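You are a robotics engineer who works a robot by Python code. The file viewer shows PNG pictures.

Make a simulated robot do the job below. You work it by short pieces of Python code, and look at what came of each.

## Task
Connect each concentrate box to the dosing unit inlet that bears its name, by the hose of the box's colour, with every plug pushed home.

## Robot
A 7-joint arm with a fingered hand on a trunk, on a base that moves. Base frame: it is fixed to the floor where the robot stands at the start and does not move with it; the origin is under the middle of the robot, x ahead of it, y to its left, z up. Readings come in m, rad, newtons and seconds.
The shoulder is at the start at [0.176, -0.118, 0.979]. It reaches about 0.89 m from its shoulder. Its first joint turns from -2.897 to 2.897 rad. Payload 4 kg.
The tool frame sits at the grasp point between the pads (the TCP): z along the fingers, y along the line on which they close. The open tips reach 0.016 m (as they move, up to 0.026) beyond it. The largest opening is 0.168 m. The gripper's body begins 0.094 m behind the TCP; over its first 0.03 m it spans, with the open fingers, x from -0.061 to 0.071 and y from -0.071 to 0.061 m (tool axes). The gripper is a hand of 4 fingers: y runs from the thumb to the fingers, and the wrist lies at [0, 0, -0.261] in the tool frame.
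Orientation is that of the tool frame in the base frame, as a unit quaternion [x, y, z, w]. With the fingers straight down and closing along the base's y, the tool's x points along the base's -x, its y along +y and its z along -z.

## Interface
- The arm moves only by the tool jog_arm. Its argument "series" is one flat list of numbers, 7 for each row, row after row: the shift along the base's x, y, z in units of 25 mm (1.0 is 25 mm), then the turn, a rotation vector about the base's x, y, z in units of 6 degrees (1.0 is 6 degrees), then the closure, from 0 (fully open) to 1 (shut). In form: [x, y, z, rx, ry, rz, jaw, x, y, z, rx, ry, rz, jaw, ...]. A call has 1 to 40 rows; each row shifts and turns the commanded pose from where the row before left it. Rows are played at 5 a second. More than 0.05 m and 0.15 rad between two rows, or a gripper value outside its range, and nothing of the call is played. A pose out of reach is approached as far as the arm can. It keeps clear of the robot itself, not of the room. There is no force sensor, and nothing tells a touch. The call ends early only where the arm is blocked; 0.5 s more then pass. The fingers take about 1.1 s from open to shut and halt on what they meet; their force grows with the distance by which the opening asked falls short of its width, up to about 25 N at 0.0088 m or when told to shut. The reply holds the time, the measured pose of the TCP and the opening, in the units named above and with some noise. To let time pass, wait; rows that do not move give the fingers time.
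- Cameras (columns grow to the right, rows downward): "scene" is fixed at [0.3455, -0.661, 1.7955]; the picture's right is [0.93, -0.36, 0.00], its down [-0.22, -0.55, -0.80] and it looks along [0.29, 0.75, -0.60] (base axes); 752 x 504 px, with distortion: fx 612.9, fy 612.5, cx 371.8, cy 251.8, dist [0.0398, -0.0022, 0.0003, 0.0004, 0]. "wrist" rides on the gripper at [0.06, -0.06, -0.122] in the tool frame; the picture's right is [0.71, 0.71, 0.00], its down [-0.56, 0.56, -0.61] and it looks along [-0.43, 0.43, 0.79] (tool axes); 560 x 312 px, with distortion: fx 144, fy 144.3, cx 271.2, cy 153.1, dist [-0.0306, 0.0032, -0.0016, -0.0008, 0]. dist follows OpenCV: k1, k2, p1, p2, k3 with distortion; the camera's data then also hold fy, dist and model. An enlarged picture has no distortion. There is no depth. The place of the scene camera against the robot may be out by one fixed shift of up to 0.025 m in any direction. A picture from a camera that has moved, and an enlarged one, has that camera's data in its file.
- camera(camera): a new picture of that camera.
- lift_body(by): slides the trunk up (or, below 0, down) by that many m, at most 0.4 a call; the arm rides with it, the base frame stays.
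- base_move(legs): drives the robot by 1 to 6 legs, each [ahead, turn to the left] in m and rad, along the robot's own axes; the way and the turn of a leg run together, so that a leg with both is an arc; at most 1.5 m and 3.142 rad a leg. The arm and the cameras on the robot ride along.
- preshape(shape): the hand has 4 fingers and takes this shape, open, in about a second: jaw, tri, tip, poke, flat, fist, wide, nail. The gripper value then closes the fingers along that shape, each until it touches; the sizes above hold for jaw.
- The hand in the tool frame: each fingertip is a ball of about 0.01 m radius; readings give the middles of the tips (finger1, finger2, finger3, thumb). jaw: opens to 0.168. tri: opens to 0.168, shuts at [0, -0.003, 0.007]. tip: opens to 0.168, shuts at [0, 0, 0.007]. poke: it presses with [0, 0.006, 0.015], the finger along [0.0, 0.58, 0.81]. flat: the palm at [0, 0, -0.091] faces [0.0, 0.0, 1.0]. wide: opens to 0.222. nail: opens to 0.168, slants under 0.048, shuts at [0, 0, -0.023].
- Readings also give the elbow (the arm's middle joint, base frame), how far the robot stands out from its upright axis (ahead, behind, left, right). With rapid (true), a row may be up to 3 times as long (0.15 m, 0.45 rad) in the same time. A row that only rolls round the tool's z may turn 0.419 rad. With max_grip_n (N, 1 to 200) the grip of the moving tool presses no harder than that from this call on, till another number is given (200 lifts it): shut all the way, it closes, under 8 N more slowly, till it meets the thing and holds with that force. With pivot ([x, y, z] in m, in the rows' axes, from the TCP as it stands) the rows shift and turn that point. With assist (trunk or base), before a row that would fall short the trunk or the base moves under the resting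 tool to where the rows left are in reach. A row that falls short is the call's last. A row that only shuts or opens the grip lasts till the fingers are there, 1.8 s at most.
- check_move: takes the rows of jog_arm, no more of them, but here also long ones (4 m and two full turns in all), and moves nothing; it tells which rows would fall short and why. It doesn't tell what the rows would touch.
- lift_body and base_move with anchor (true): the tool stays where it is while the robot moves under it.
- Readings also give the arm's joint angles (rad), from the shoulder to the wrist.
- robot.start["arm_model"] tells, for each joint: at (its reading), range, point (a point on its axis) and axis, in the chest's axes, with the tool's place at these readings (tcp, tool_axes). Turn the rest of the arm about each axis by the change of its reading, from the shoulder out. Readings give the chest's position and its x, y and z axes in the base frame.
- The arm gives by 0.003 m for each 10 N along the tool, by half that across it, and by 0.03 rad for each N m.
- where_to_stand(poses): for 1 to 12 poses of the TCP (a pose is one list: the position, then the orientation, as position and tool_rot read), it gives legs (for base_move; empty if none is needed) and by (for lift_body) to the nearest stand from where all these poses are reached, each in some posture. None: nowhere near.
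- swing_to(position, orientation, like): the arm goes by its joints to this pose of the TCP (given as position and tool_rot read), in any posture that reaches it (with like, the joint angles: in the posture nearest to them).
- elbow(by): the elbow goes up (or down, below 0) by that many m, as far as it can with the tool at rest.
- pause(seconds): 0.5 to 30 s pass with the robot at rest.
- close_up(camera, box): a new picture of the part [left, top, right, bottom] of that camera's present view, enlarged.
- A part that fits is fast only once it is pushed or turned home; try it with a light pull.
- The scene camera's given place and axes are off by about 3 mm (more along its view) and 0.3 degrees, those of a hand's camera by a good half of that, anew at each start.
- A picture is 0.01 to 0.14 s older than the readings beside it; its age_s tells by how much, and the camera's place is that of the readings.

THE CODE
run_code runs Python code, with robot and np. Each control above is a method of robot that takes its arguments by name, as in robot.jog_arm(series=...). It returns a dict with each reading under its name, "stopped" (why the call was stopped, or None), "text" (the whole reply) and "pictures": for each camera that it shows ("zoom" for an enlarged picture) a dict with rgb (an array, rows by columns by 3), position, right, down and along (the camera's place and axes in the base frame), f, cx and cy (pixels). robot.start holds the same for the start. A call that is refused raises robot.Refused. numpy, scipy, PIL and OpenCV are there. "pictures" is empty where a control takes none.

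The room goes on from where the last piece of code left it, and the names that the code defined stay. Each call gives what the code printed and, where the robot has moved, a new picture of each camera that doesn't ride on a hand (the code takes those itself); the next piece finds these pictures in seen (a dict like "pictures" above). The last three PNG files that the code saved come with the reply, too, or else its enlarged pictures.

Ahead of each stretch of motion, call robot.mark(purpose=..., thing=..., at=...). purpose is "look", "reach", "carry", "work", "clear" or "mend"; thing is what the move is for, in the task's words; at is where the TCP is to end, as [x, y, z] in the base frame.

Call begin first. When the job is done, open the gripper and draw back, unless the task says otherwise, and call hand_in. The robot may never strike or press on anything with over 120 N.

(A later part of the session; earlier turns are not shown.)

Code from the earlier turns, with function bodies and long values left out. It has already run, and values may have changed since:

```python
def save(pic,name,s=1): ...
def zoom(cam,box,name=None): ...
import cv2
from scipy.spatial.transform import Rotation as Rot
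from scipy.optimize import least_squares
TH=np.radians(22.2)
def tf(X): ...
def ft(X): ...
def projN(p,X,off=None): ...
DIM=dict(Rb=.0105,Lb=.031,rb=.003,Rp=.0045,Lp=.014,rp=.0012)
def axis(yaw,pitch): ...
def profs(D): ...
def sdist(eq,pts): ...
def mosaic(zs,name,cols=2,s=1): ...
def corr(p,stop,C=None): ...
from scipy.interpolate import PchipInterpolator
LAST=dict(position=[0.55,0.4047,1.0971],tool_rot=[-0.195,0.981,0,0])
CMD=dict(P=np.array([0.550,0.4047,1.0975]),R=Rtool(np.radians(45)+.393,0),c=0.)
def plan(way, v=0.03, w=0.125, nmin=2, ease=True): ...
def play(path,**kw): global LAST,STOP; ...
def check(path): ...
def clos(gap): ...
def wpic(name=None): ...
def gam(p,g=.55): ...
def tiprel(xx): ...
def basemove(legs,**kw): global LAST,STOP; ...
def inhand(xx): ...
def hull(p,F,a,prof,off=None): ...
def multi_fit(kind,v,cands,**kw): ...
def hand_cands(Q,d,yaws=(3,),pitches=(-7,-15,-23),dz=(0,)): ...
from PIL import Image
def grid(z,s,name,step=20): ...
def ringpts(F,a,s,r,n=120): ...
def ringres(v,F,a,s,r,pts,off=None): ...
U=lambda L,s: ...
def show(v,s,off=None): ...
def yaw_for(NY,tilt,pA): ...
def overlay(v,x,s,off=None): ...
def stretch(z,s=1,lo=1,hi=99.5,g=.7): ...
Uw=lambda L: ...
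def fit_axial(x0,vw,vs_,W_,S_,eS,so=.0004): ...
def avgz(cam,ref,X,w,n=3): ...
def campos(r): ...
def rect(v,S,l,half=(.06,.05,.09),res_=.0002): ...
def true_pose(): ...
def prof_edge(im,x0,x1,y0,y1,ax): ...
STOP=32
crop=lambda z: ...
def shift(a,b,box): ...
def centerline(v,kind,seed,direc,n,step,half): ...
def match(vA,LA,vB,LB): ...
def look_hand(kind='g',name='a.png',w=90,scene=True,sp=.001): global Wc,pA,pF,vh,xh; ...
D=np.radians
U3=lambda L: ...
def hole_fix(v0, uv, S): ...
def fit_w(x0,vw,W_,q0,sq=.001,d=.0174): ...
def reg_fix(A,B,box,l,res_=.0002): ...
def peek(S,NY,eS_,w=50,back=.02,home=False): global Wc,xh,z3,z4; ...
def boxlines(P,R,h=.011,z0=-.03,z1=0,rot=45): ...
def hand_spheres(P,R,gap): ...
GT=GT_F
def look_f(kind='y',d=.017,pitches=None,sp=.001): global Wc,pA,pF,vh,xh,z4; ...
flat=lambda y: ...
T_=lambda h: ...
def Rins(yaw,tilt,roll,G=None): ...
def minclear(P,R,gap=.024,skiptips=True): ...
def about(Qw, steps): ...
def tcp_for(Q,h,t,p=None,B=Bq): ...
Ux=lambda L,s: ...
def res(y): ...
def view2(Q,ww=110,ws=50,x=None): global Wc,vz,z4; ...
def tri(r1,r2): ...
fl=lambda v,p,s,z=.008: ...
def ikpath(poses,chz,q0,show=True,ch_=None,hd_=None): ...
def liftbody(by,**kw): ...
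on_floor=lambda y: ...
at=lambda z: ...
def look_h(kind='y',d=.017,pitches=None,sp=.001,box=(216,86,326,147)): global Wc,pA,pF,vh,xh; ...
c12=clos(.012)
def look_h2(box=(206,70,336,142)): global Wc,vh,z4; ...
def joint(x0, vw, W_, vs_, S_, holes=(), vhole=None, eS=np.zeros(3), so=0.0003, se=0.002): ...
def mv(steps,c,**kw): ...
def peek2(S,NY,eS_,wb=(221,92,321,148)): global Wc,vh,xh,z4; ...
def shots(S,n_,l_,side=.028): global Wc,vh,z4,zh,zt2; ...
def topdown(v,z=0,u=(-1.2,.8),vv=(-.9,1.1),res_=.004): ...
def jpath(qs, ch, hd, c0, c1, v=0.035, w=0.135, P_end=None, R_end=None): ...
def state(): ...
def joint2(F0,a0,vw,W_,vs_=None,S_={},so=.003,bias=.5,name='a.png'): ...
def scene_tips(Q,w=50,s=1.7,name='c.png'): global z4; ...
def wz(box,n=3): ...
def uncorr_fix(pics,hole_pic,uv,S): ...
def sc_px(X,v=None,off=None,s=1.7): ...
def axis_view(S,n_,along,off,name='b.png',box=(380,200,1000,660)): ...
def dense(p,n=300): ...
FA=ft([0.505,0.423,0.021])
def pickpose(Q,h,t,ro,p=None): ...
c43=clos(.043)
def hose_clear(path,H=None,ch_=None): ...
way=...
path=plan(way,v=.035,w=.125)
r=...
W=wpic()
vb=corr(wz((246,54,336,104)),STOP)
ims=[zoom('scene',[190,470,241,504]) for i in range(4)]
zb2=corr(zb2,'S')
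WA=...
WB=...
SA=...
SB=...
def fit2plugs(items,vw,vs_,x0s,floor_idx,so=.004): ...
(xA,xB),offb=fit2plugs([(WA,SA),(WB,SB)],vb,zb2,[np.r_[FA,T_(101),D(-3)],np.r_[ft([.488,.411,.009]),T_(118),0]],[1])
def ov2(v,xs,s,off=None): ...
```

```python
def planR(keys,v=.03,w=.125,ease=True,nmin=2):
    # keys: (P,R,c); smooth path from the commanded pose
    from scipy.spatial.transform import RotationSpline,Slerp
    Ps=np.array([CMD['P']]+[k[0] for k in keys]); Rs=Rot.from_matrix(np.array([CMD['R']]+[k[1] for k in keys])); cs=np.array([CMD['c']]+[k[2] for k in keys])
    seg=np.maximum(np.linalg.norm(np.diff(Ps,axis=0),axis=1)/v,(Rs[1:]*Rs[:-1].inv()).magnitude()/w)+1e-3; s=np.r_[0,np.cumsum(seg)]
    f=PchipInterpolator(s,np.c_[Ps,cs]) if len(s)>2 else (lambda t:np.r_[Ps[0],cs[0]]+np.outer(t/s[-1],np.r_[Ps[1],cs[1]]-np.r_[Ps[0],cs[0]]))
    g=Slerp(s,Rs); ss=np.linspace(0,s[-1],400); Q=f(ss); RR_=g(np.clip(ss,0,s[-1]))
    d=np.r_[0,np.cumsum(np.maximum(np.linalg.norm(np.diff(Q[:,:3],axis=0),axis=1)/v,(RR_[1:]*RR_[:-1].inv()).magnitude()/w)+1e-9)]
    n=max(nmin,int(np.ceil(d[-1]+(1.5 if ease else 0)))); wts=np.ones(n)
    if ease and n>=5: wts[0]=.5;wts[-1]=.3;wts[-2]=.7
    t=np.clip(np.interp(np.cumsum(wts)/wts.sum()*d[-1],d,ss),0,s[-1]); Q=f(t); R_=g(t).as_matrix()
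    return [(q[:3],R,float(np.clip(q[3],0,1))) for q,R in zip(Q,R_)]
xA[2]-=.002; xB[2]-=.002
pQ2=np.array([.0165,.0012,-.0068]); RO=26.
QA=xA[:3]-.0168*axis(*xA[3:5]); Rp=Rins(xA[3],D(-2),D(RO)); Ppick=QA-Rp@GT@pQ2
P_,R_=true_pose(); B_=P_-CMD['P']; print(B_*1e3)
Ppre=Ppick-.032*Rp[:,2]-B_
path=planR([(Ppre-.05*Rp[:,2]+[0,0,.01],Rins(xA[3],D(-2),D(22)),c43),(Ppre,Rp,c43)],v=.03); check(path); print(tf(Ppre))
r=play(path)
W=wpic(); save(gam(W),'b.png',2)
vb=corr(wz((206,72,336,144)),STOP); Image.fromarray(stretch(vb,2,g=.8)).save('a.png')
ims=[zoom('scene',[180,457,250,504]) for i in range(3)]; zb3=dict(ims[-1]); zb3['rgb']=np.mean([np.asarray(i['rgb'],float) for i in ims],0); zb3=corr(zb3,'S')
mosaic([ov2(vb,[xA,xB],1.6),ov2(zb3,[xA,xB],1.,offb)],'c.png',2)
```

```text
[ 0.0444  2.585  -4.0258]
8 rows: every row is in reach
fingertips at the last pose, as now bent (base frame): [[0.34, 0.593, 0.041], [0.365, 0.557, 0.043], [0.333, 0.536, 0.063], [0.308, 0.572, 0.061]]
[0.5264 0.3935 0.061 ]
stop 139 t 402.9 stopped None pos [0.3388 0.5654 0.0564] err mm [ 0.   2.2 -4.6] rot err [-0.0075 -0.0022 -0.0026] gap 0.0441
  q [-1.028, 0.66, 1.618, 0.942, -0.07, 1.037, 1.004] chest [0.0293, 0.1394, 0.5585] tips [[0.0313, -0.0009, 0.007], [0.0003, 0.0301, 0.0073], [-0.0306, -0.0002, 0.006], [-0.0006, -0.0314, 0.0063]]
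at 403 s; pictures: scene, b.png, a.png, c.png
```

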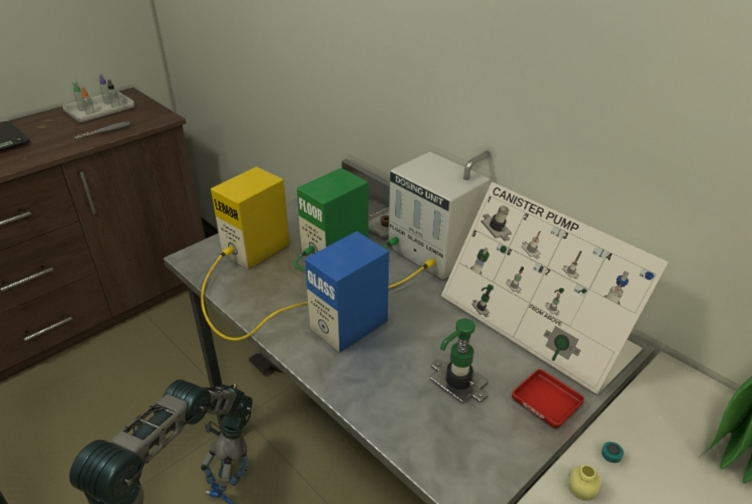

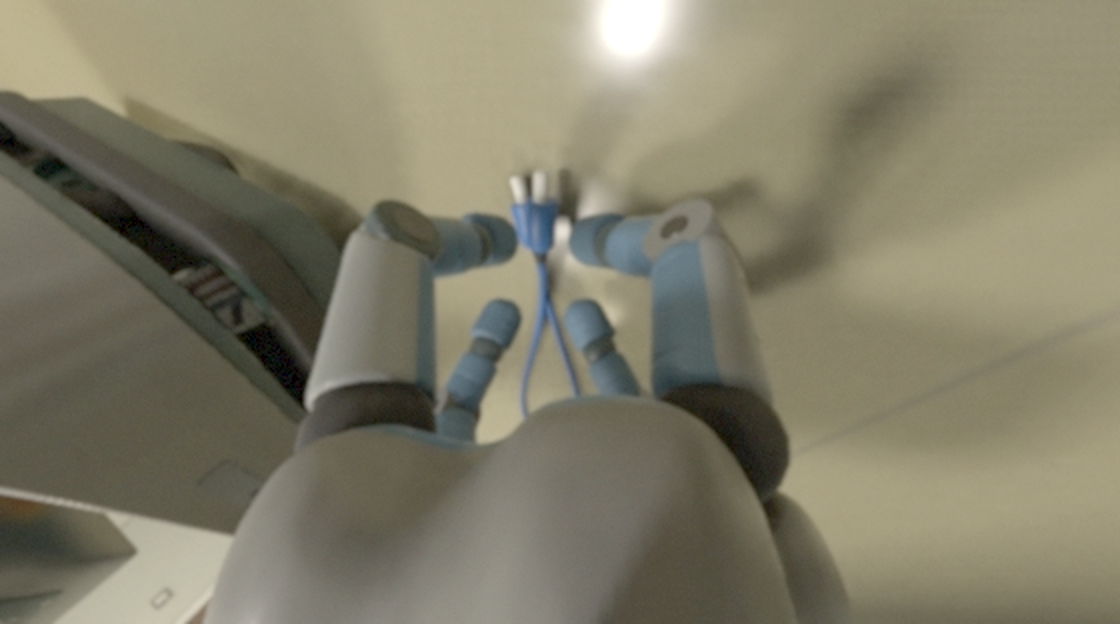

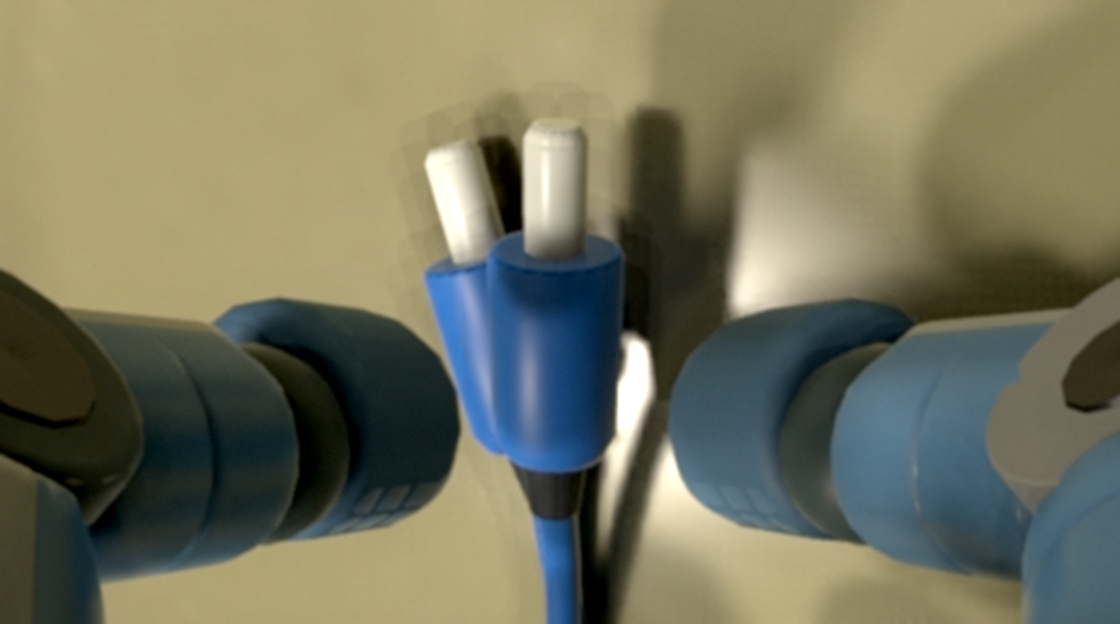

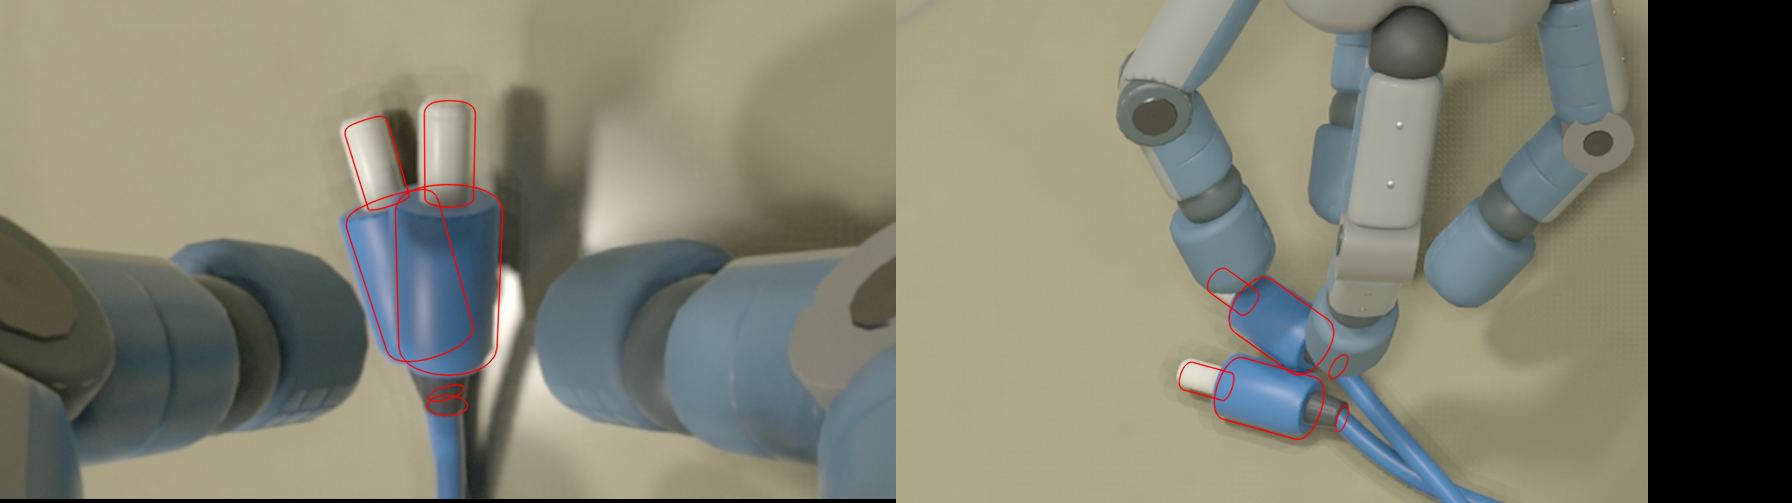

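```python
WA={'pin':Ux([(523,150),(524,225),(587,150),(585,225),(555,118),(532,123),(579,124)],2.),'sil':Ux([(488,265),(490,340),(494,425),(624,265),(621,325),(615,420),(556,473),(515,464),(595,464),(505,238),(605,240)],2.),'rel':Ux([(556,519)],2.)}
WB={'pin':Ux([(427,172),(448,245),(484,160),(501,222),(452,144)],2.),'sil':Ux([(427,283),(447,352),(470,425),(490,451),(440,264)],2.)}
(xA,xB),offb=fit2plugs([(WA,SA),(WB,SB)],vb,zb2,[xA,xB],[1])
for x in (xA,xB): print(tf(x[:3]).round(4),'heading %.1f pitch %.1f'%(np.degrees(x[3]-TH),np.degrees(x[4])))
mosaic([ov2(vb,[xA,xB],1.6),ov2(zb2,[xA,xB],1.,offb)],'a.png',2)
inhand(xA); tiprel(xA)
P_,R_=true_pose(); B_=P_-CMD['P']; dR=R_@CMD['R'].T; print('B',B_*1e3)
QA=xA[:3]-.0168*axis(*xA[3:5]); Rp=Rins(xA[3],D(-2),D(RO)); Ppick=QA-dR@Rp@GT@pQ2
def segd(X,x,s0=-.0278,s1=0):
    a=axis(*x[3:5]); s=np.clip((X-x[:3])@a,s0,s1); return np.linalg.norm(X-x[:3]-s*a)
for rr in (.031,.0255):
    for t in ([rr,0,.006],[0,rr,.006],[-rr,0,.006],[0,-rr,.006]):
        X=Ppick+dR@Rp@np.array(t); print(rr,tf(X).round(4),'to A %.1f to B %.1f floor %.1f'%((segd(X,xA)-.0192)*1e3,(segd(X,xB)-.0192)*1e3,(X[2]-.0105)*1e3))
```

```text
rms 0.83 scene off [-0.5 -2.6] bias [0.3 0.6]
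[0.5033 0.4246 0.0241] heading 101.5 pitch -1.5
[0.4868 0.4134 0.0114] heading 119.7 pitch -1.9
in hand: F [ 0.0349  0.0023 -0.0361] yaw -0.3 pitch 1.0
  tip along -0.0115 lat -0.0343 up 0.0157
  tip along -0.0553 lat -0.0348 up 0.0160
  tip along -0.0560 lat 0.0035 up 0.0363
  tip along -0.0127 lat 0.0049 up 0.0359
B [ 0.7293  2.517  -4.2521]
0.031 [0.5262 0.4175 0.0148] to A 3.9 to B 17.2 floor 4.3
0.031 [0.5355 0.3747 0.0165] to A 16.7 to B 18.9 floor 6.0
0.031 [0.497  0.3671 0.0359] to A 15.1 to B 13.3 floor 25.4
0.031 [0.4876 0.4099 0.0342] to A 1.6 to B 3.5 floor 23.7
0.0255 [0.5236 0.4131 0.0167] to A 0.0 to B 12.9 floor 6.2
0.0255 [0.5313 0.3778 0.0181] to A 11.3 to B 14.0 floor 7.6
0.0255 [0.4996 0.3716 0.034 ] to A 9.7 to B 8.8 floor 23.5
0.0255 [0.4919 0.4068 0.0326] to A -2.3 to B 1.7 floor 22.1
at 403 s; pictures: a.png
```

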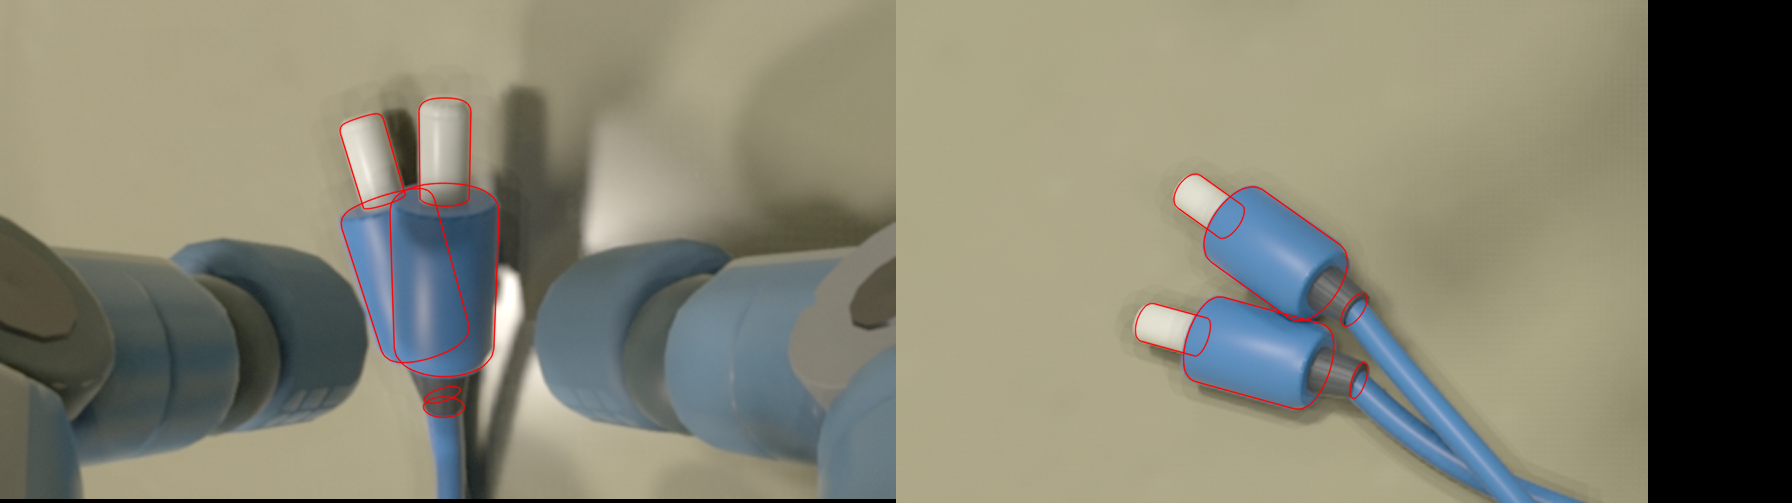

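```python
dr=QA-vb['position']; dr/=np.linalg.norm(dr); k=.0025/-dr[2]
xA[:3]+=k*dr; xB[:3]+=k*dr; QA=QA+k*dr
Pc=QA-dR@Rp@GT@pQ2-B_; print(tf(Pc),(Pc-CMD['P'])*1e3)
P0=CMD['P'].copy(); d=Pc-P0; dz=(d@Rp[:,2])*Rp[:,2]; dl=d-dz
path=[(P0+dl*a+dz*b,Rp,c43) for a,b in [(.6,.25),(1,.6),(1,.85),(1,1)]]
r=play(path)
W=wpic(); save(gam(W),'b.png',2)
vb=corr(wz((206,92,336,164)),STOP); Image.fromarray(stretch(vb,2,g=.8)).save('a.png')
ims=[zoom('scene',[180,457,250,504]) for i in range(3)]; zb3=dict(ims[-1]); zb3['rgb']=np.mean([np.asarray(i['rgb'],float) for i in ims],0); zb3=corr(zb3,'S')
mosaic([ov2(vb,[xA,xB],1.6),stretch(zb3,1.)],'c.png',2)
inhand(xA); tiprel(xA)
```

```text
[0.5115 0.3895 0.0325] [-12.2994  -9.321  -28.5449]
stop 140 t 404.1 stopped None pos [0.327  0.5578 0.0276] err mm [ 0.5  3.9 -4.9] rot err [-0.0075 -0.0022 -0.0034] gap 0.0441
  q [-1.016, 0.639, 1.693, 0.92, -0.072, 0.984, 1.012] chest [0.0293, 0.1393, 0.5585] tips [[0.0306, 0.0002, 0.0063], [0.0003, 0.0301, 0.0073], [-0.0306, -0.0002, 0.006], [-0.0006, -0.0314, 0.0063]]
in hand: F [ 0.0313  0.0017 -0.0069] yaw -0.4 pitch 0.9
  tip along -0.0096 lat -0.0215 up -0.0097
  tip along -0.0522 lat -0.0213 up -0.0100
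  tip along -0.0529 lat 0.0170 up 0.0102
  tip along -0.0096 lat 0.0184 up 0.0098
at 404 s; pictures: scene, b.png, a.png, c.png
```

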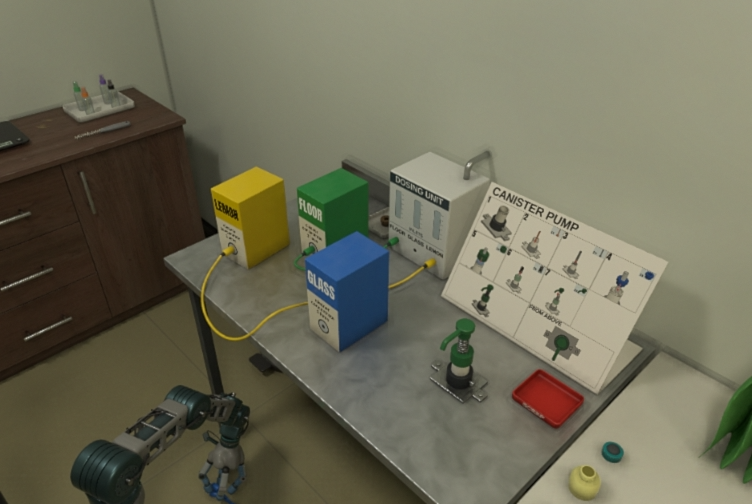

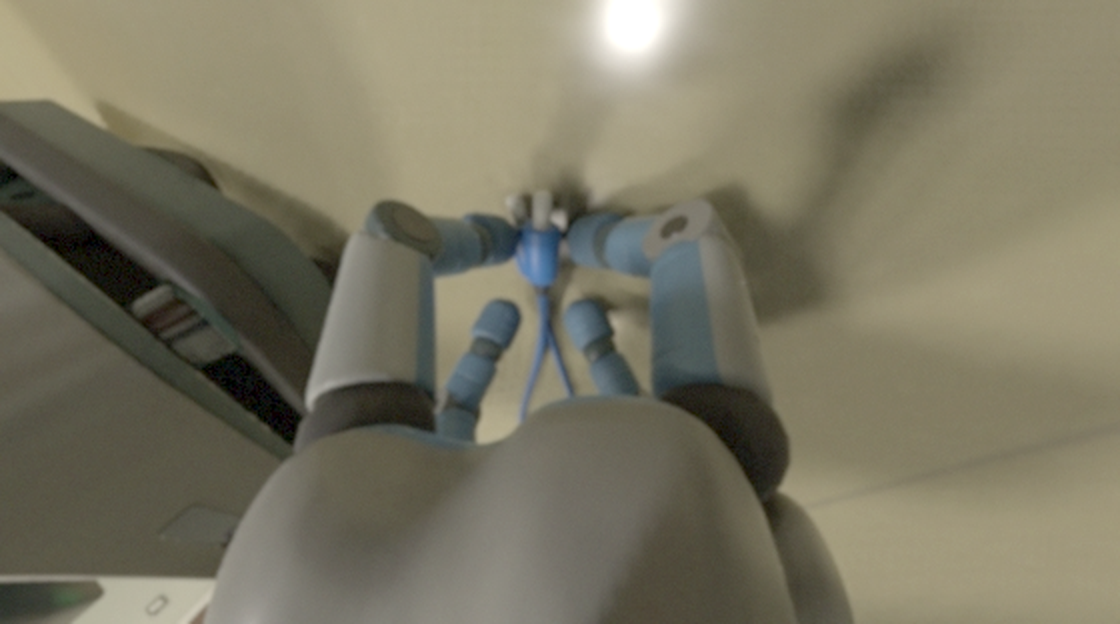

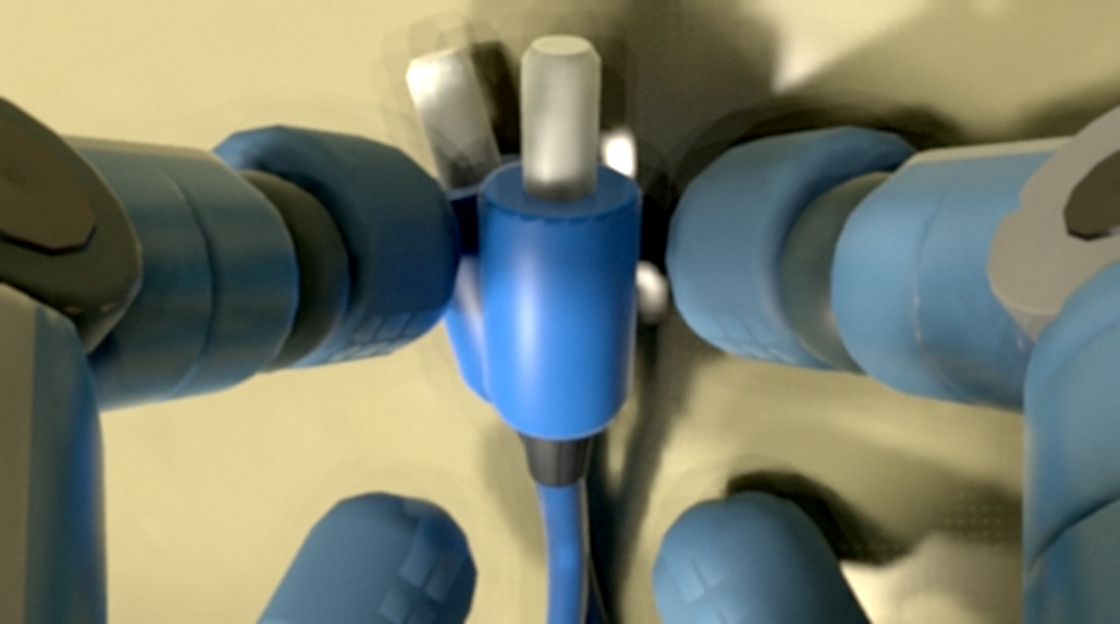

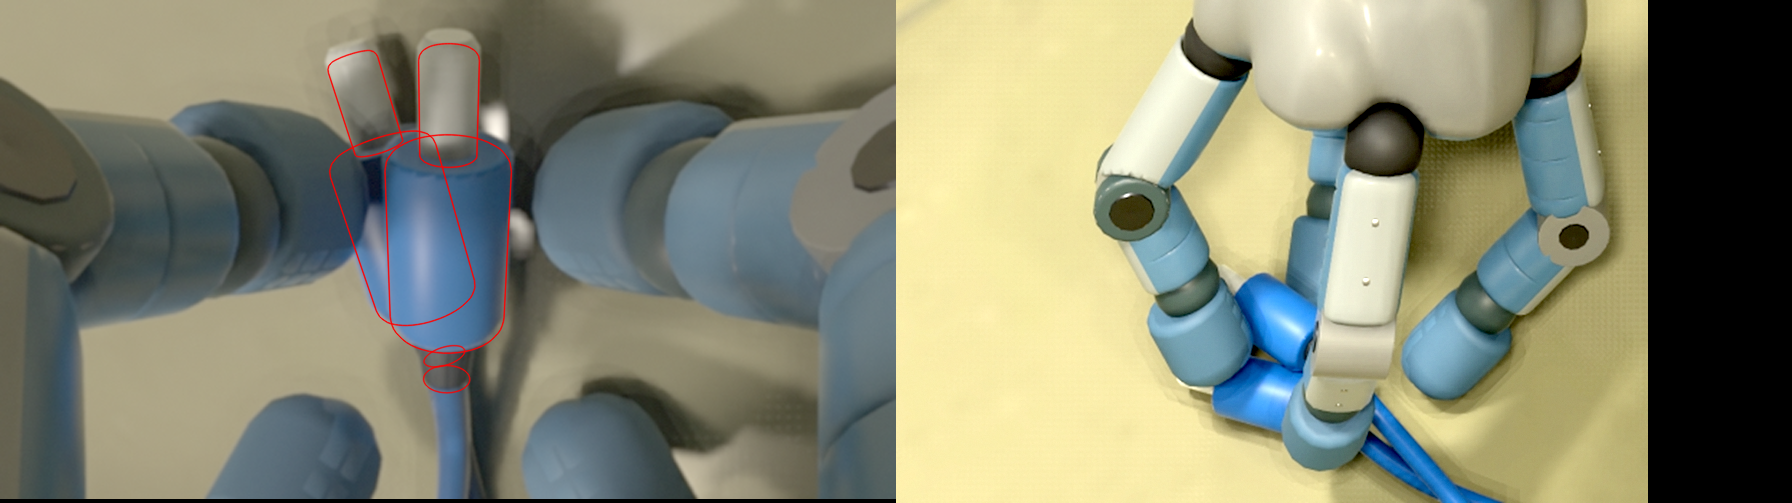

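```python
aA=axis(*xA[3:5]); P0=CMD['P'].copy()
c26=clos(.026)
path=[(P0-.0015*aA,Rp,clos(.039)),(P0-.0025*aA,Rp,clos(.035)),(P0-.0025*aA,Rp,c26),(P0-.0025*aA,Rp,c26)]
r=play(path,max_grip_n=3.5)
W=wpic()
vb=corr(wz((206,92,336,164)),STOP); Image.fromarray(stretch(vb,2,g=.8)).save('a.png')
ims=[zoom('scene',[180,457,250,504]) for i in range(3)]; zb3=dict(ims[-1]); zb3['rgb']=np.mean([np.asarray(i['rgb'],float) for i in ims],0); zb3=corr(zb3,'S')
Image.fromarray(stretch(zb3,1.5)).save('b.png')
```

```text
stop 141 t 406.0 stopped None pos [0.3284 0.5559 0.0277] err mm [ 0.6  4.1 -4.9] rot err [-0.007  -0.0018 -0.0006] gap 0.0296
  q [-1.018, 0.646, 1.686, 0.932, -0.068, 0.979, 1.002] chest [0.0294, 0.1393, 0.5585] tips [[0.0245, -0.0001, 0.0065], [0.0002, 0.0206, 0.0048], [-0.0195, -0.0001, 0.0049], [-0.0006, -0.0231, 0.0074]]
at 406 s; pictures: scene, a.png, b.png
```

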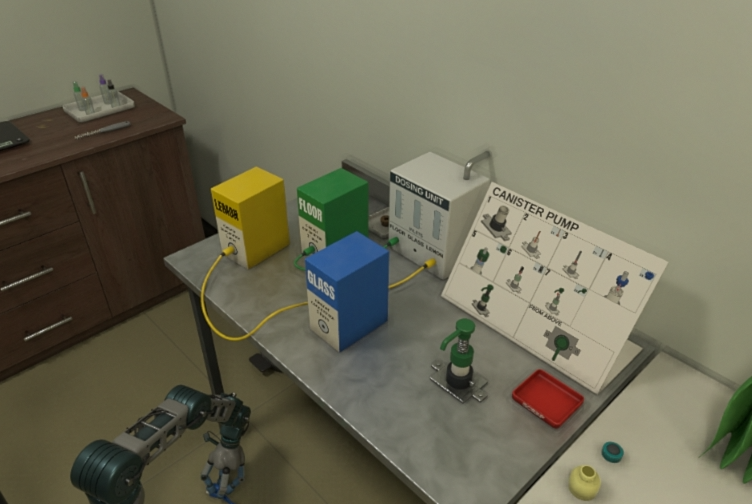

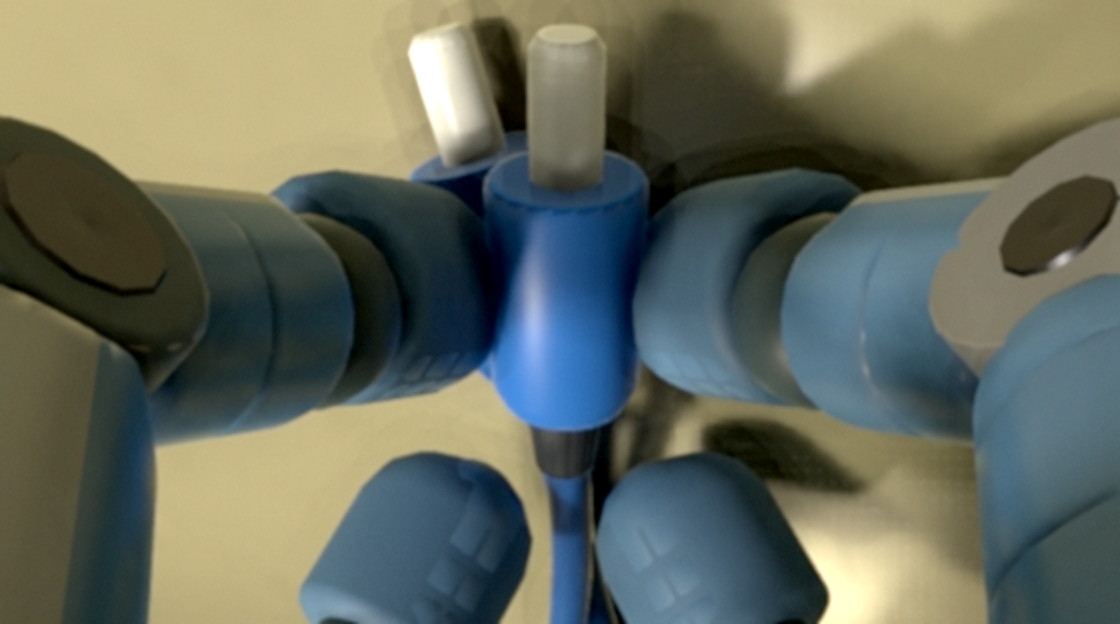

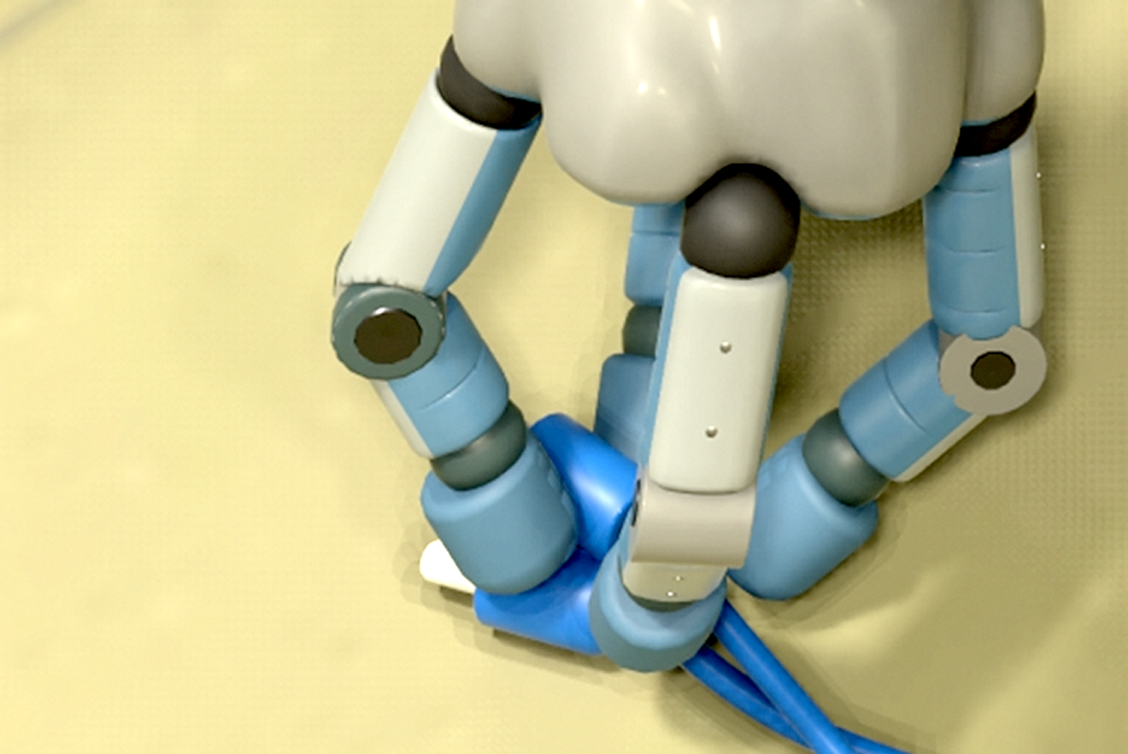

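```python
pP=np.array([.0168,.0010,-.0065]); Qc=CMD['P']+CMD['R']@GT@pP; lA=axis(xA[3]+np.pi/2,0); hA=xA[3]
st=[(0,-1.5,3,-2,26),(0,-4,8,1,25),(0,-7,13,7,22),(-.5,-10,16,14,19),(-1,-12,18,21,16),(-1.5,-13,19.5,28,13),(-2,-14,20.5,35,10),(-2.5,-14,21,42,7),(-3,-14,21.5,47,5),(-3,-14,21.5,49,4)]
path=[]
for a,l,z,t,ro in st:
    R=Rins(hA,D(t),D(ro)); path.append((Qc+a*1e-3*aA*[1,1,0]+l*1e-3*lA+[0,0,z*1e-3]-R@GT@pP,R,c26))
check(path)
P_,R_=true_pose(); B_=P_-CMD['P']
for P,R,c in path:
    S=hand_spheres(P+B_,R,.021); lo=min(S,key=lambda s:s[1][2]-s[2]); nb=min(S,key=lambda s:segd(s[1],xB,-.036,0)-s[2])
    print(lo[0],'floor %.1f'%((lo[1][2]-lo[2])*1e3),nb[0],'B %.1f'%((segd(nb[1],xB,-.036,0)-nb[2]-.0087)*1e3))
```

```text
10 rows: every row is in reach
fingertips at the last pose, as now bent (base frame): [[0.343, 0.581, 0.044], [0.351, 0.561, 0.021], [0.328, 0.546, 0.023], [0.316, 0.563, 0.045]]
tip floor 7.6 tip B 3.0
tip floor 12.3 tip B 7.8
tip floor 14.9 tip B 8.8
tip floor 15.0 tip B 7.4
tip floor 14.1 tip B 5.0
tip floor 12.8 tip B 2.0
tip floor 11.3 tip B -1.2
tip floor 9.5 tip B -4.6
tip floor 8.5 tip B -6.5
tip floor 8.0 tip B -7.3
at 406 s; pictures: scene
```

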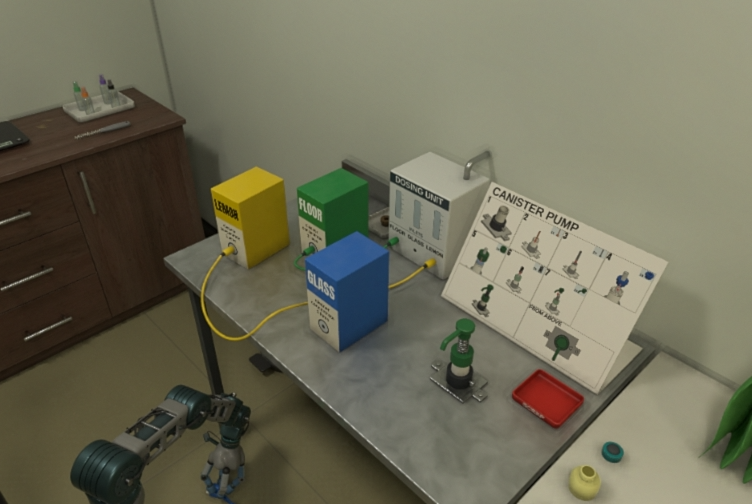

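```python
st=[(0,-1.5,3,-2,26,0),(0,-4.5,8,1,25,-.3),(0,-8.5,13,7,23,-.8),(-.5,-12.5,16,14,20,-1.3),(-1,-16,18,21,17,-1.8),(-1.5,-19,19.5,28,15,-2.3),(-2,-21,21,35,13,-2.7),(-2.5,-22,22,42,11,-3),(-3,-22.5,22.5,47,9,-3),(-3,-22.5,22.5,49,8,-3)]
path=[]
for a,l,z,t,ro,dh in st:
    R=Rins(hA+D(dh),D(t),D(ro)); path.append((Qc+a*1e-3*aA*[1,1,0]+l*1e-3*lA+[0,0,z*1e-3]-R@GT@pP,R,c26))
S=hand_spheres(path[-1][0]+B_,path[-1][1],.021); print(min((s[1][2]-s[2])*1e3 for s in S),min((segd(s[1],xB,-.036,0)-s[2]-.0087)*1e3 for s in S))
r=play(path)
W=wpic(); save(gam(W),'c.png',2)
vb=corr(wz((206,92,336,164)),STOP); Image.fromarray(stretch(vb,2,g=.8)).save('a.png')
ims=[zoom('scene',[180,457,250,504]) for i in range(3)]; zb3=dict(ims[-1]); zb3['rgb']=np.mean([np.asarray(i['rgb'],float) for i in ims],0); zb3=corr(zb3,'S')
Image.fromarray(stretch(zb3,1.5)).save('b.png')
```

```text
8.064813147271572 -2.174813321400163
stop 142 t 408.5 stopped None pos [0.3423 0.5636 0.0378] err mm [-1.4  4.  -2.9] rot err [-0.0036  0.0042 -0.0009] gap 0.03
  q [-0.817, 1.11, 1.833, 1.117, -0.853, 0.546, 0.749] chest [0.0294, 0.1393, 0.5585] tips [[0.0219, -0.001, 0.005], [0.0004, 0.019, 0.0049], [-0.0189, 0.0004, 0.0043], [-0.0007, -0.0225, 0.0057]]
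at 409 s; pictures: scene, c.png, a.png, b.png
```

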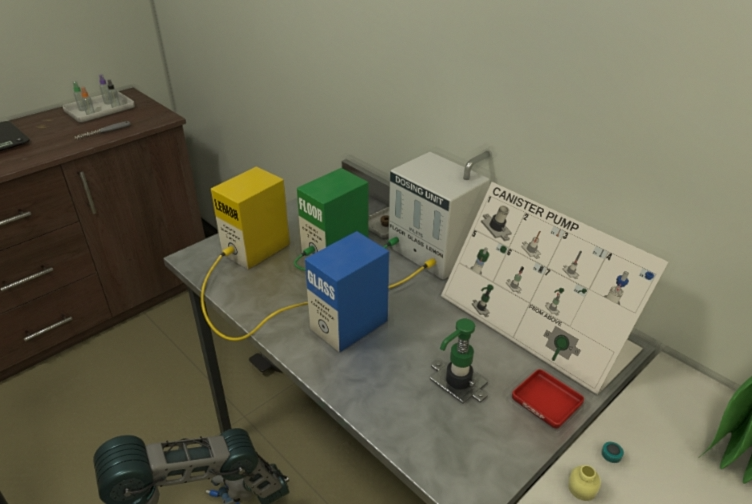

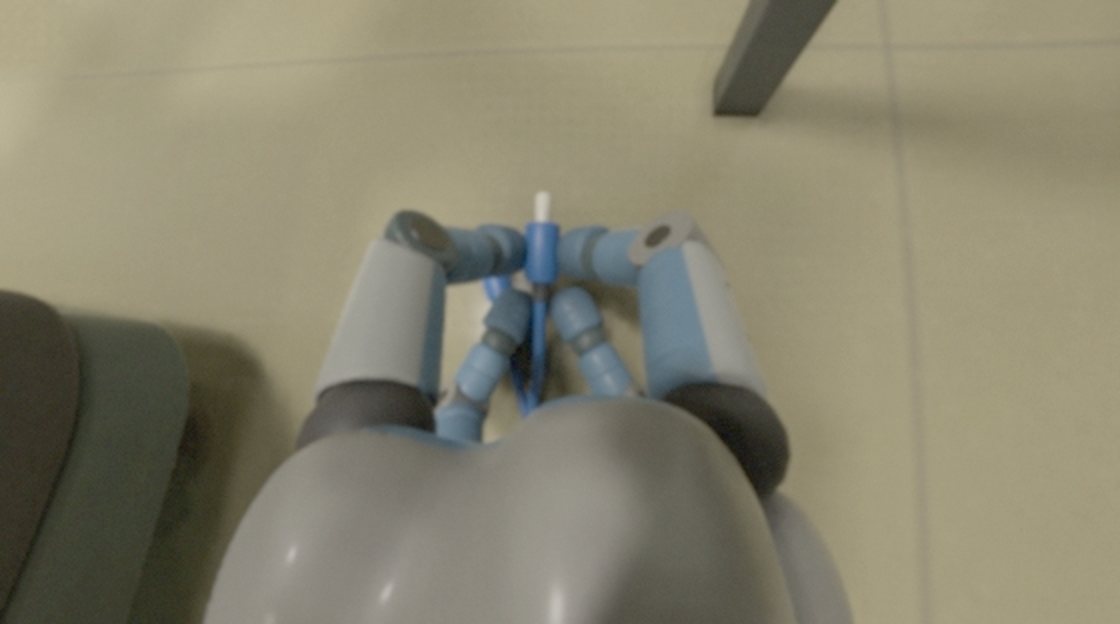

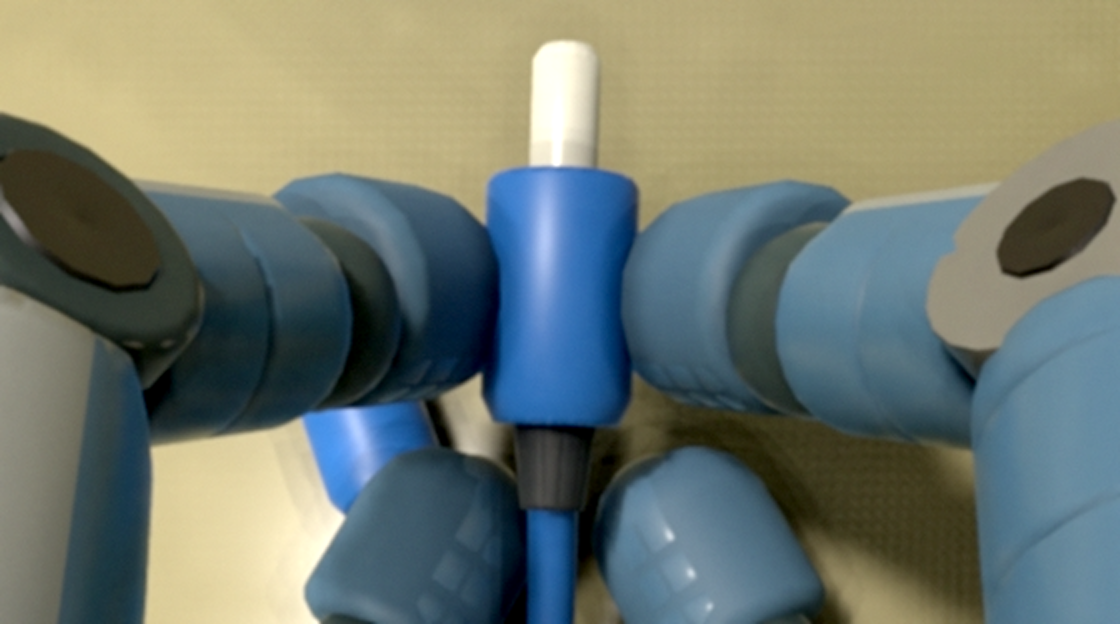

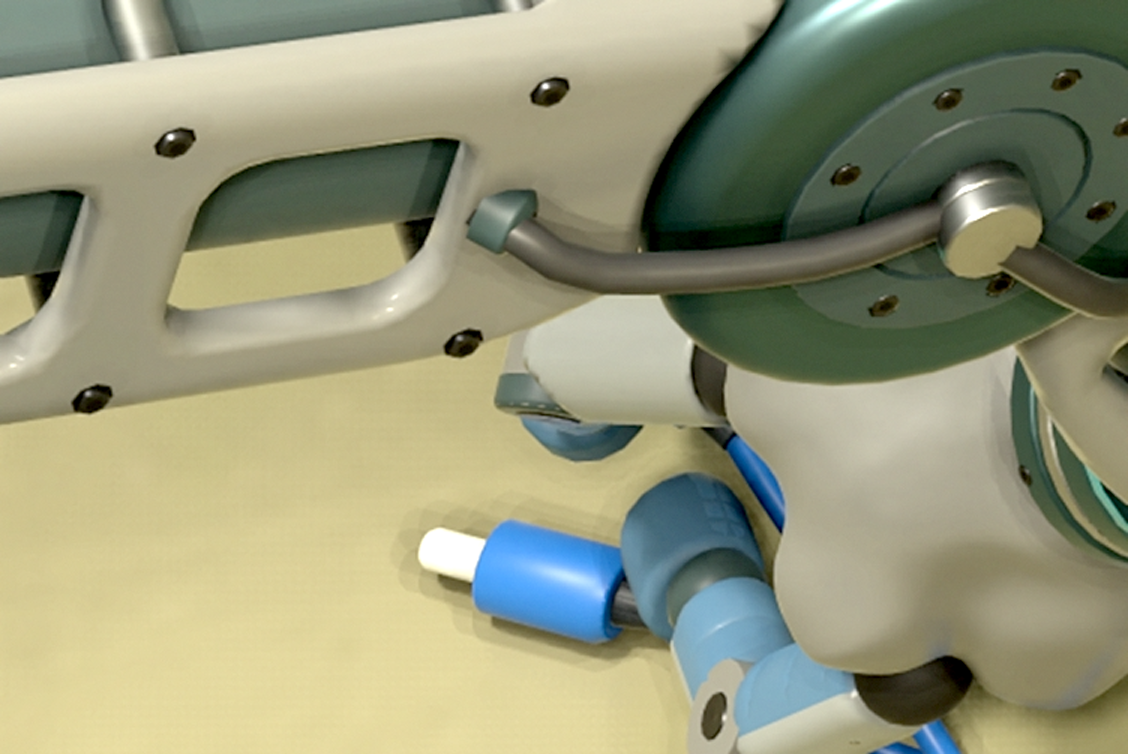

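```python
W_={'pin':Ux([(532,70),(530,145),(600,70),(598,145),(565,40),(541,46),(590,46)],2.),'sil':Ux([(487,200),(638,200),(500,174),(625,176),(562,167),(483,390),(632,390),(497,420),(615,422)],2.),'rel':Ux([(552,510)],2.)}
P_,R_=true_pose(); xh,_=joint2(P_+R_@GT@np.array([.030,.0015,-.0135]),R_@GT@axis(0,D(-28)),vb,W_); pF,pA=inhand(xh); tiprel(xh)
P0=CMD['P'].copy(); R0=CMD['R'].copy()
robot.mark(purpose='carry',thing='first blue plug to the GLASS box',at=[float(v) for v in ft([0.615,0.044,0.849])])
r=play([(P0+[0,0,.001],R0,clos(.02)),(P0+[0,0,.002],R0,c12),(P0+[0,0,.002],R0,c12),(P0+[0,0,.008],R0,c12),(P0+[0,0,.02],R0,c12),(P0+[0,0,.04],R0,c12)],max_grip_n=10)
W=wpic(); save(gam(W),'c.png',2)
vb=corr(wz((206,92,336,164)),STOP); Image.fromarray(stretch(vb,2,g=.8)).save('b.png')
```

```text
rms 0.32 scene off [0. 0.] bias [0.2 0. ] sd mm [0.33 0.3  0.85]
in hand: F [ 0.0304  0.0014 -0.0141] yaw -1.7 pitch -30.0
  tip along -0.0165 lat -0.0165 up -0.0019
  tip along -0.0419 lat -0.0137 up -0.0163
  tip along -0.0433 lat 0.0126 up -0.0117
  tip along -0.0176 lat 0.0144 up 0.0021
stop 143 t 411.2 stopped None pos [0.3436 0.5624 0.0778] err mm [-0.1  2.8 -2.9] rot err [-0.0032  0.0001  0.0023] gap 0.029
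  q [-0.888, 1.189, 1.667, 1.29, -0.845, 0.552, 0.728] chest [0.0294, 0.1393, 0.5585] tips [[0.0223, 0.0003, 0.0052], [-0.0003, 0.0174, 0.004], [-0.0168, 0.0001, 0.0046], [0.0, -0.0218, 0.0059]]
at 411 s; pictures: scene, a.png, c.png, b.png
```

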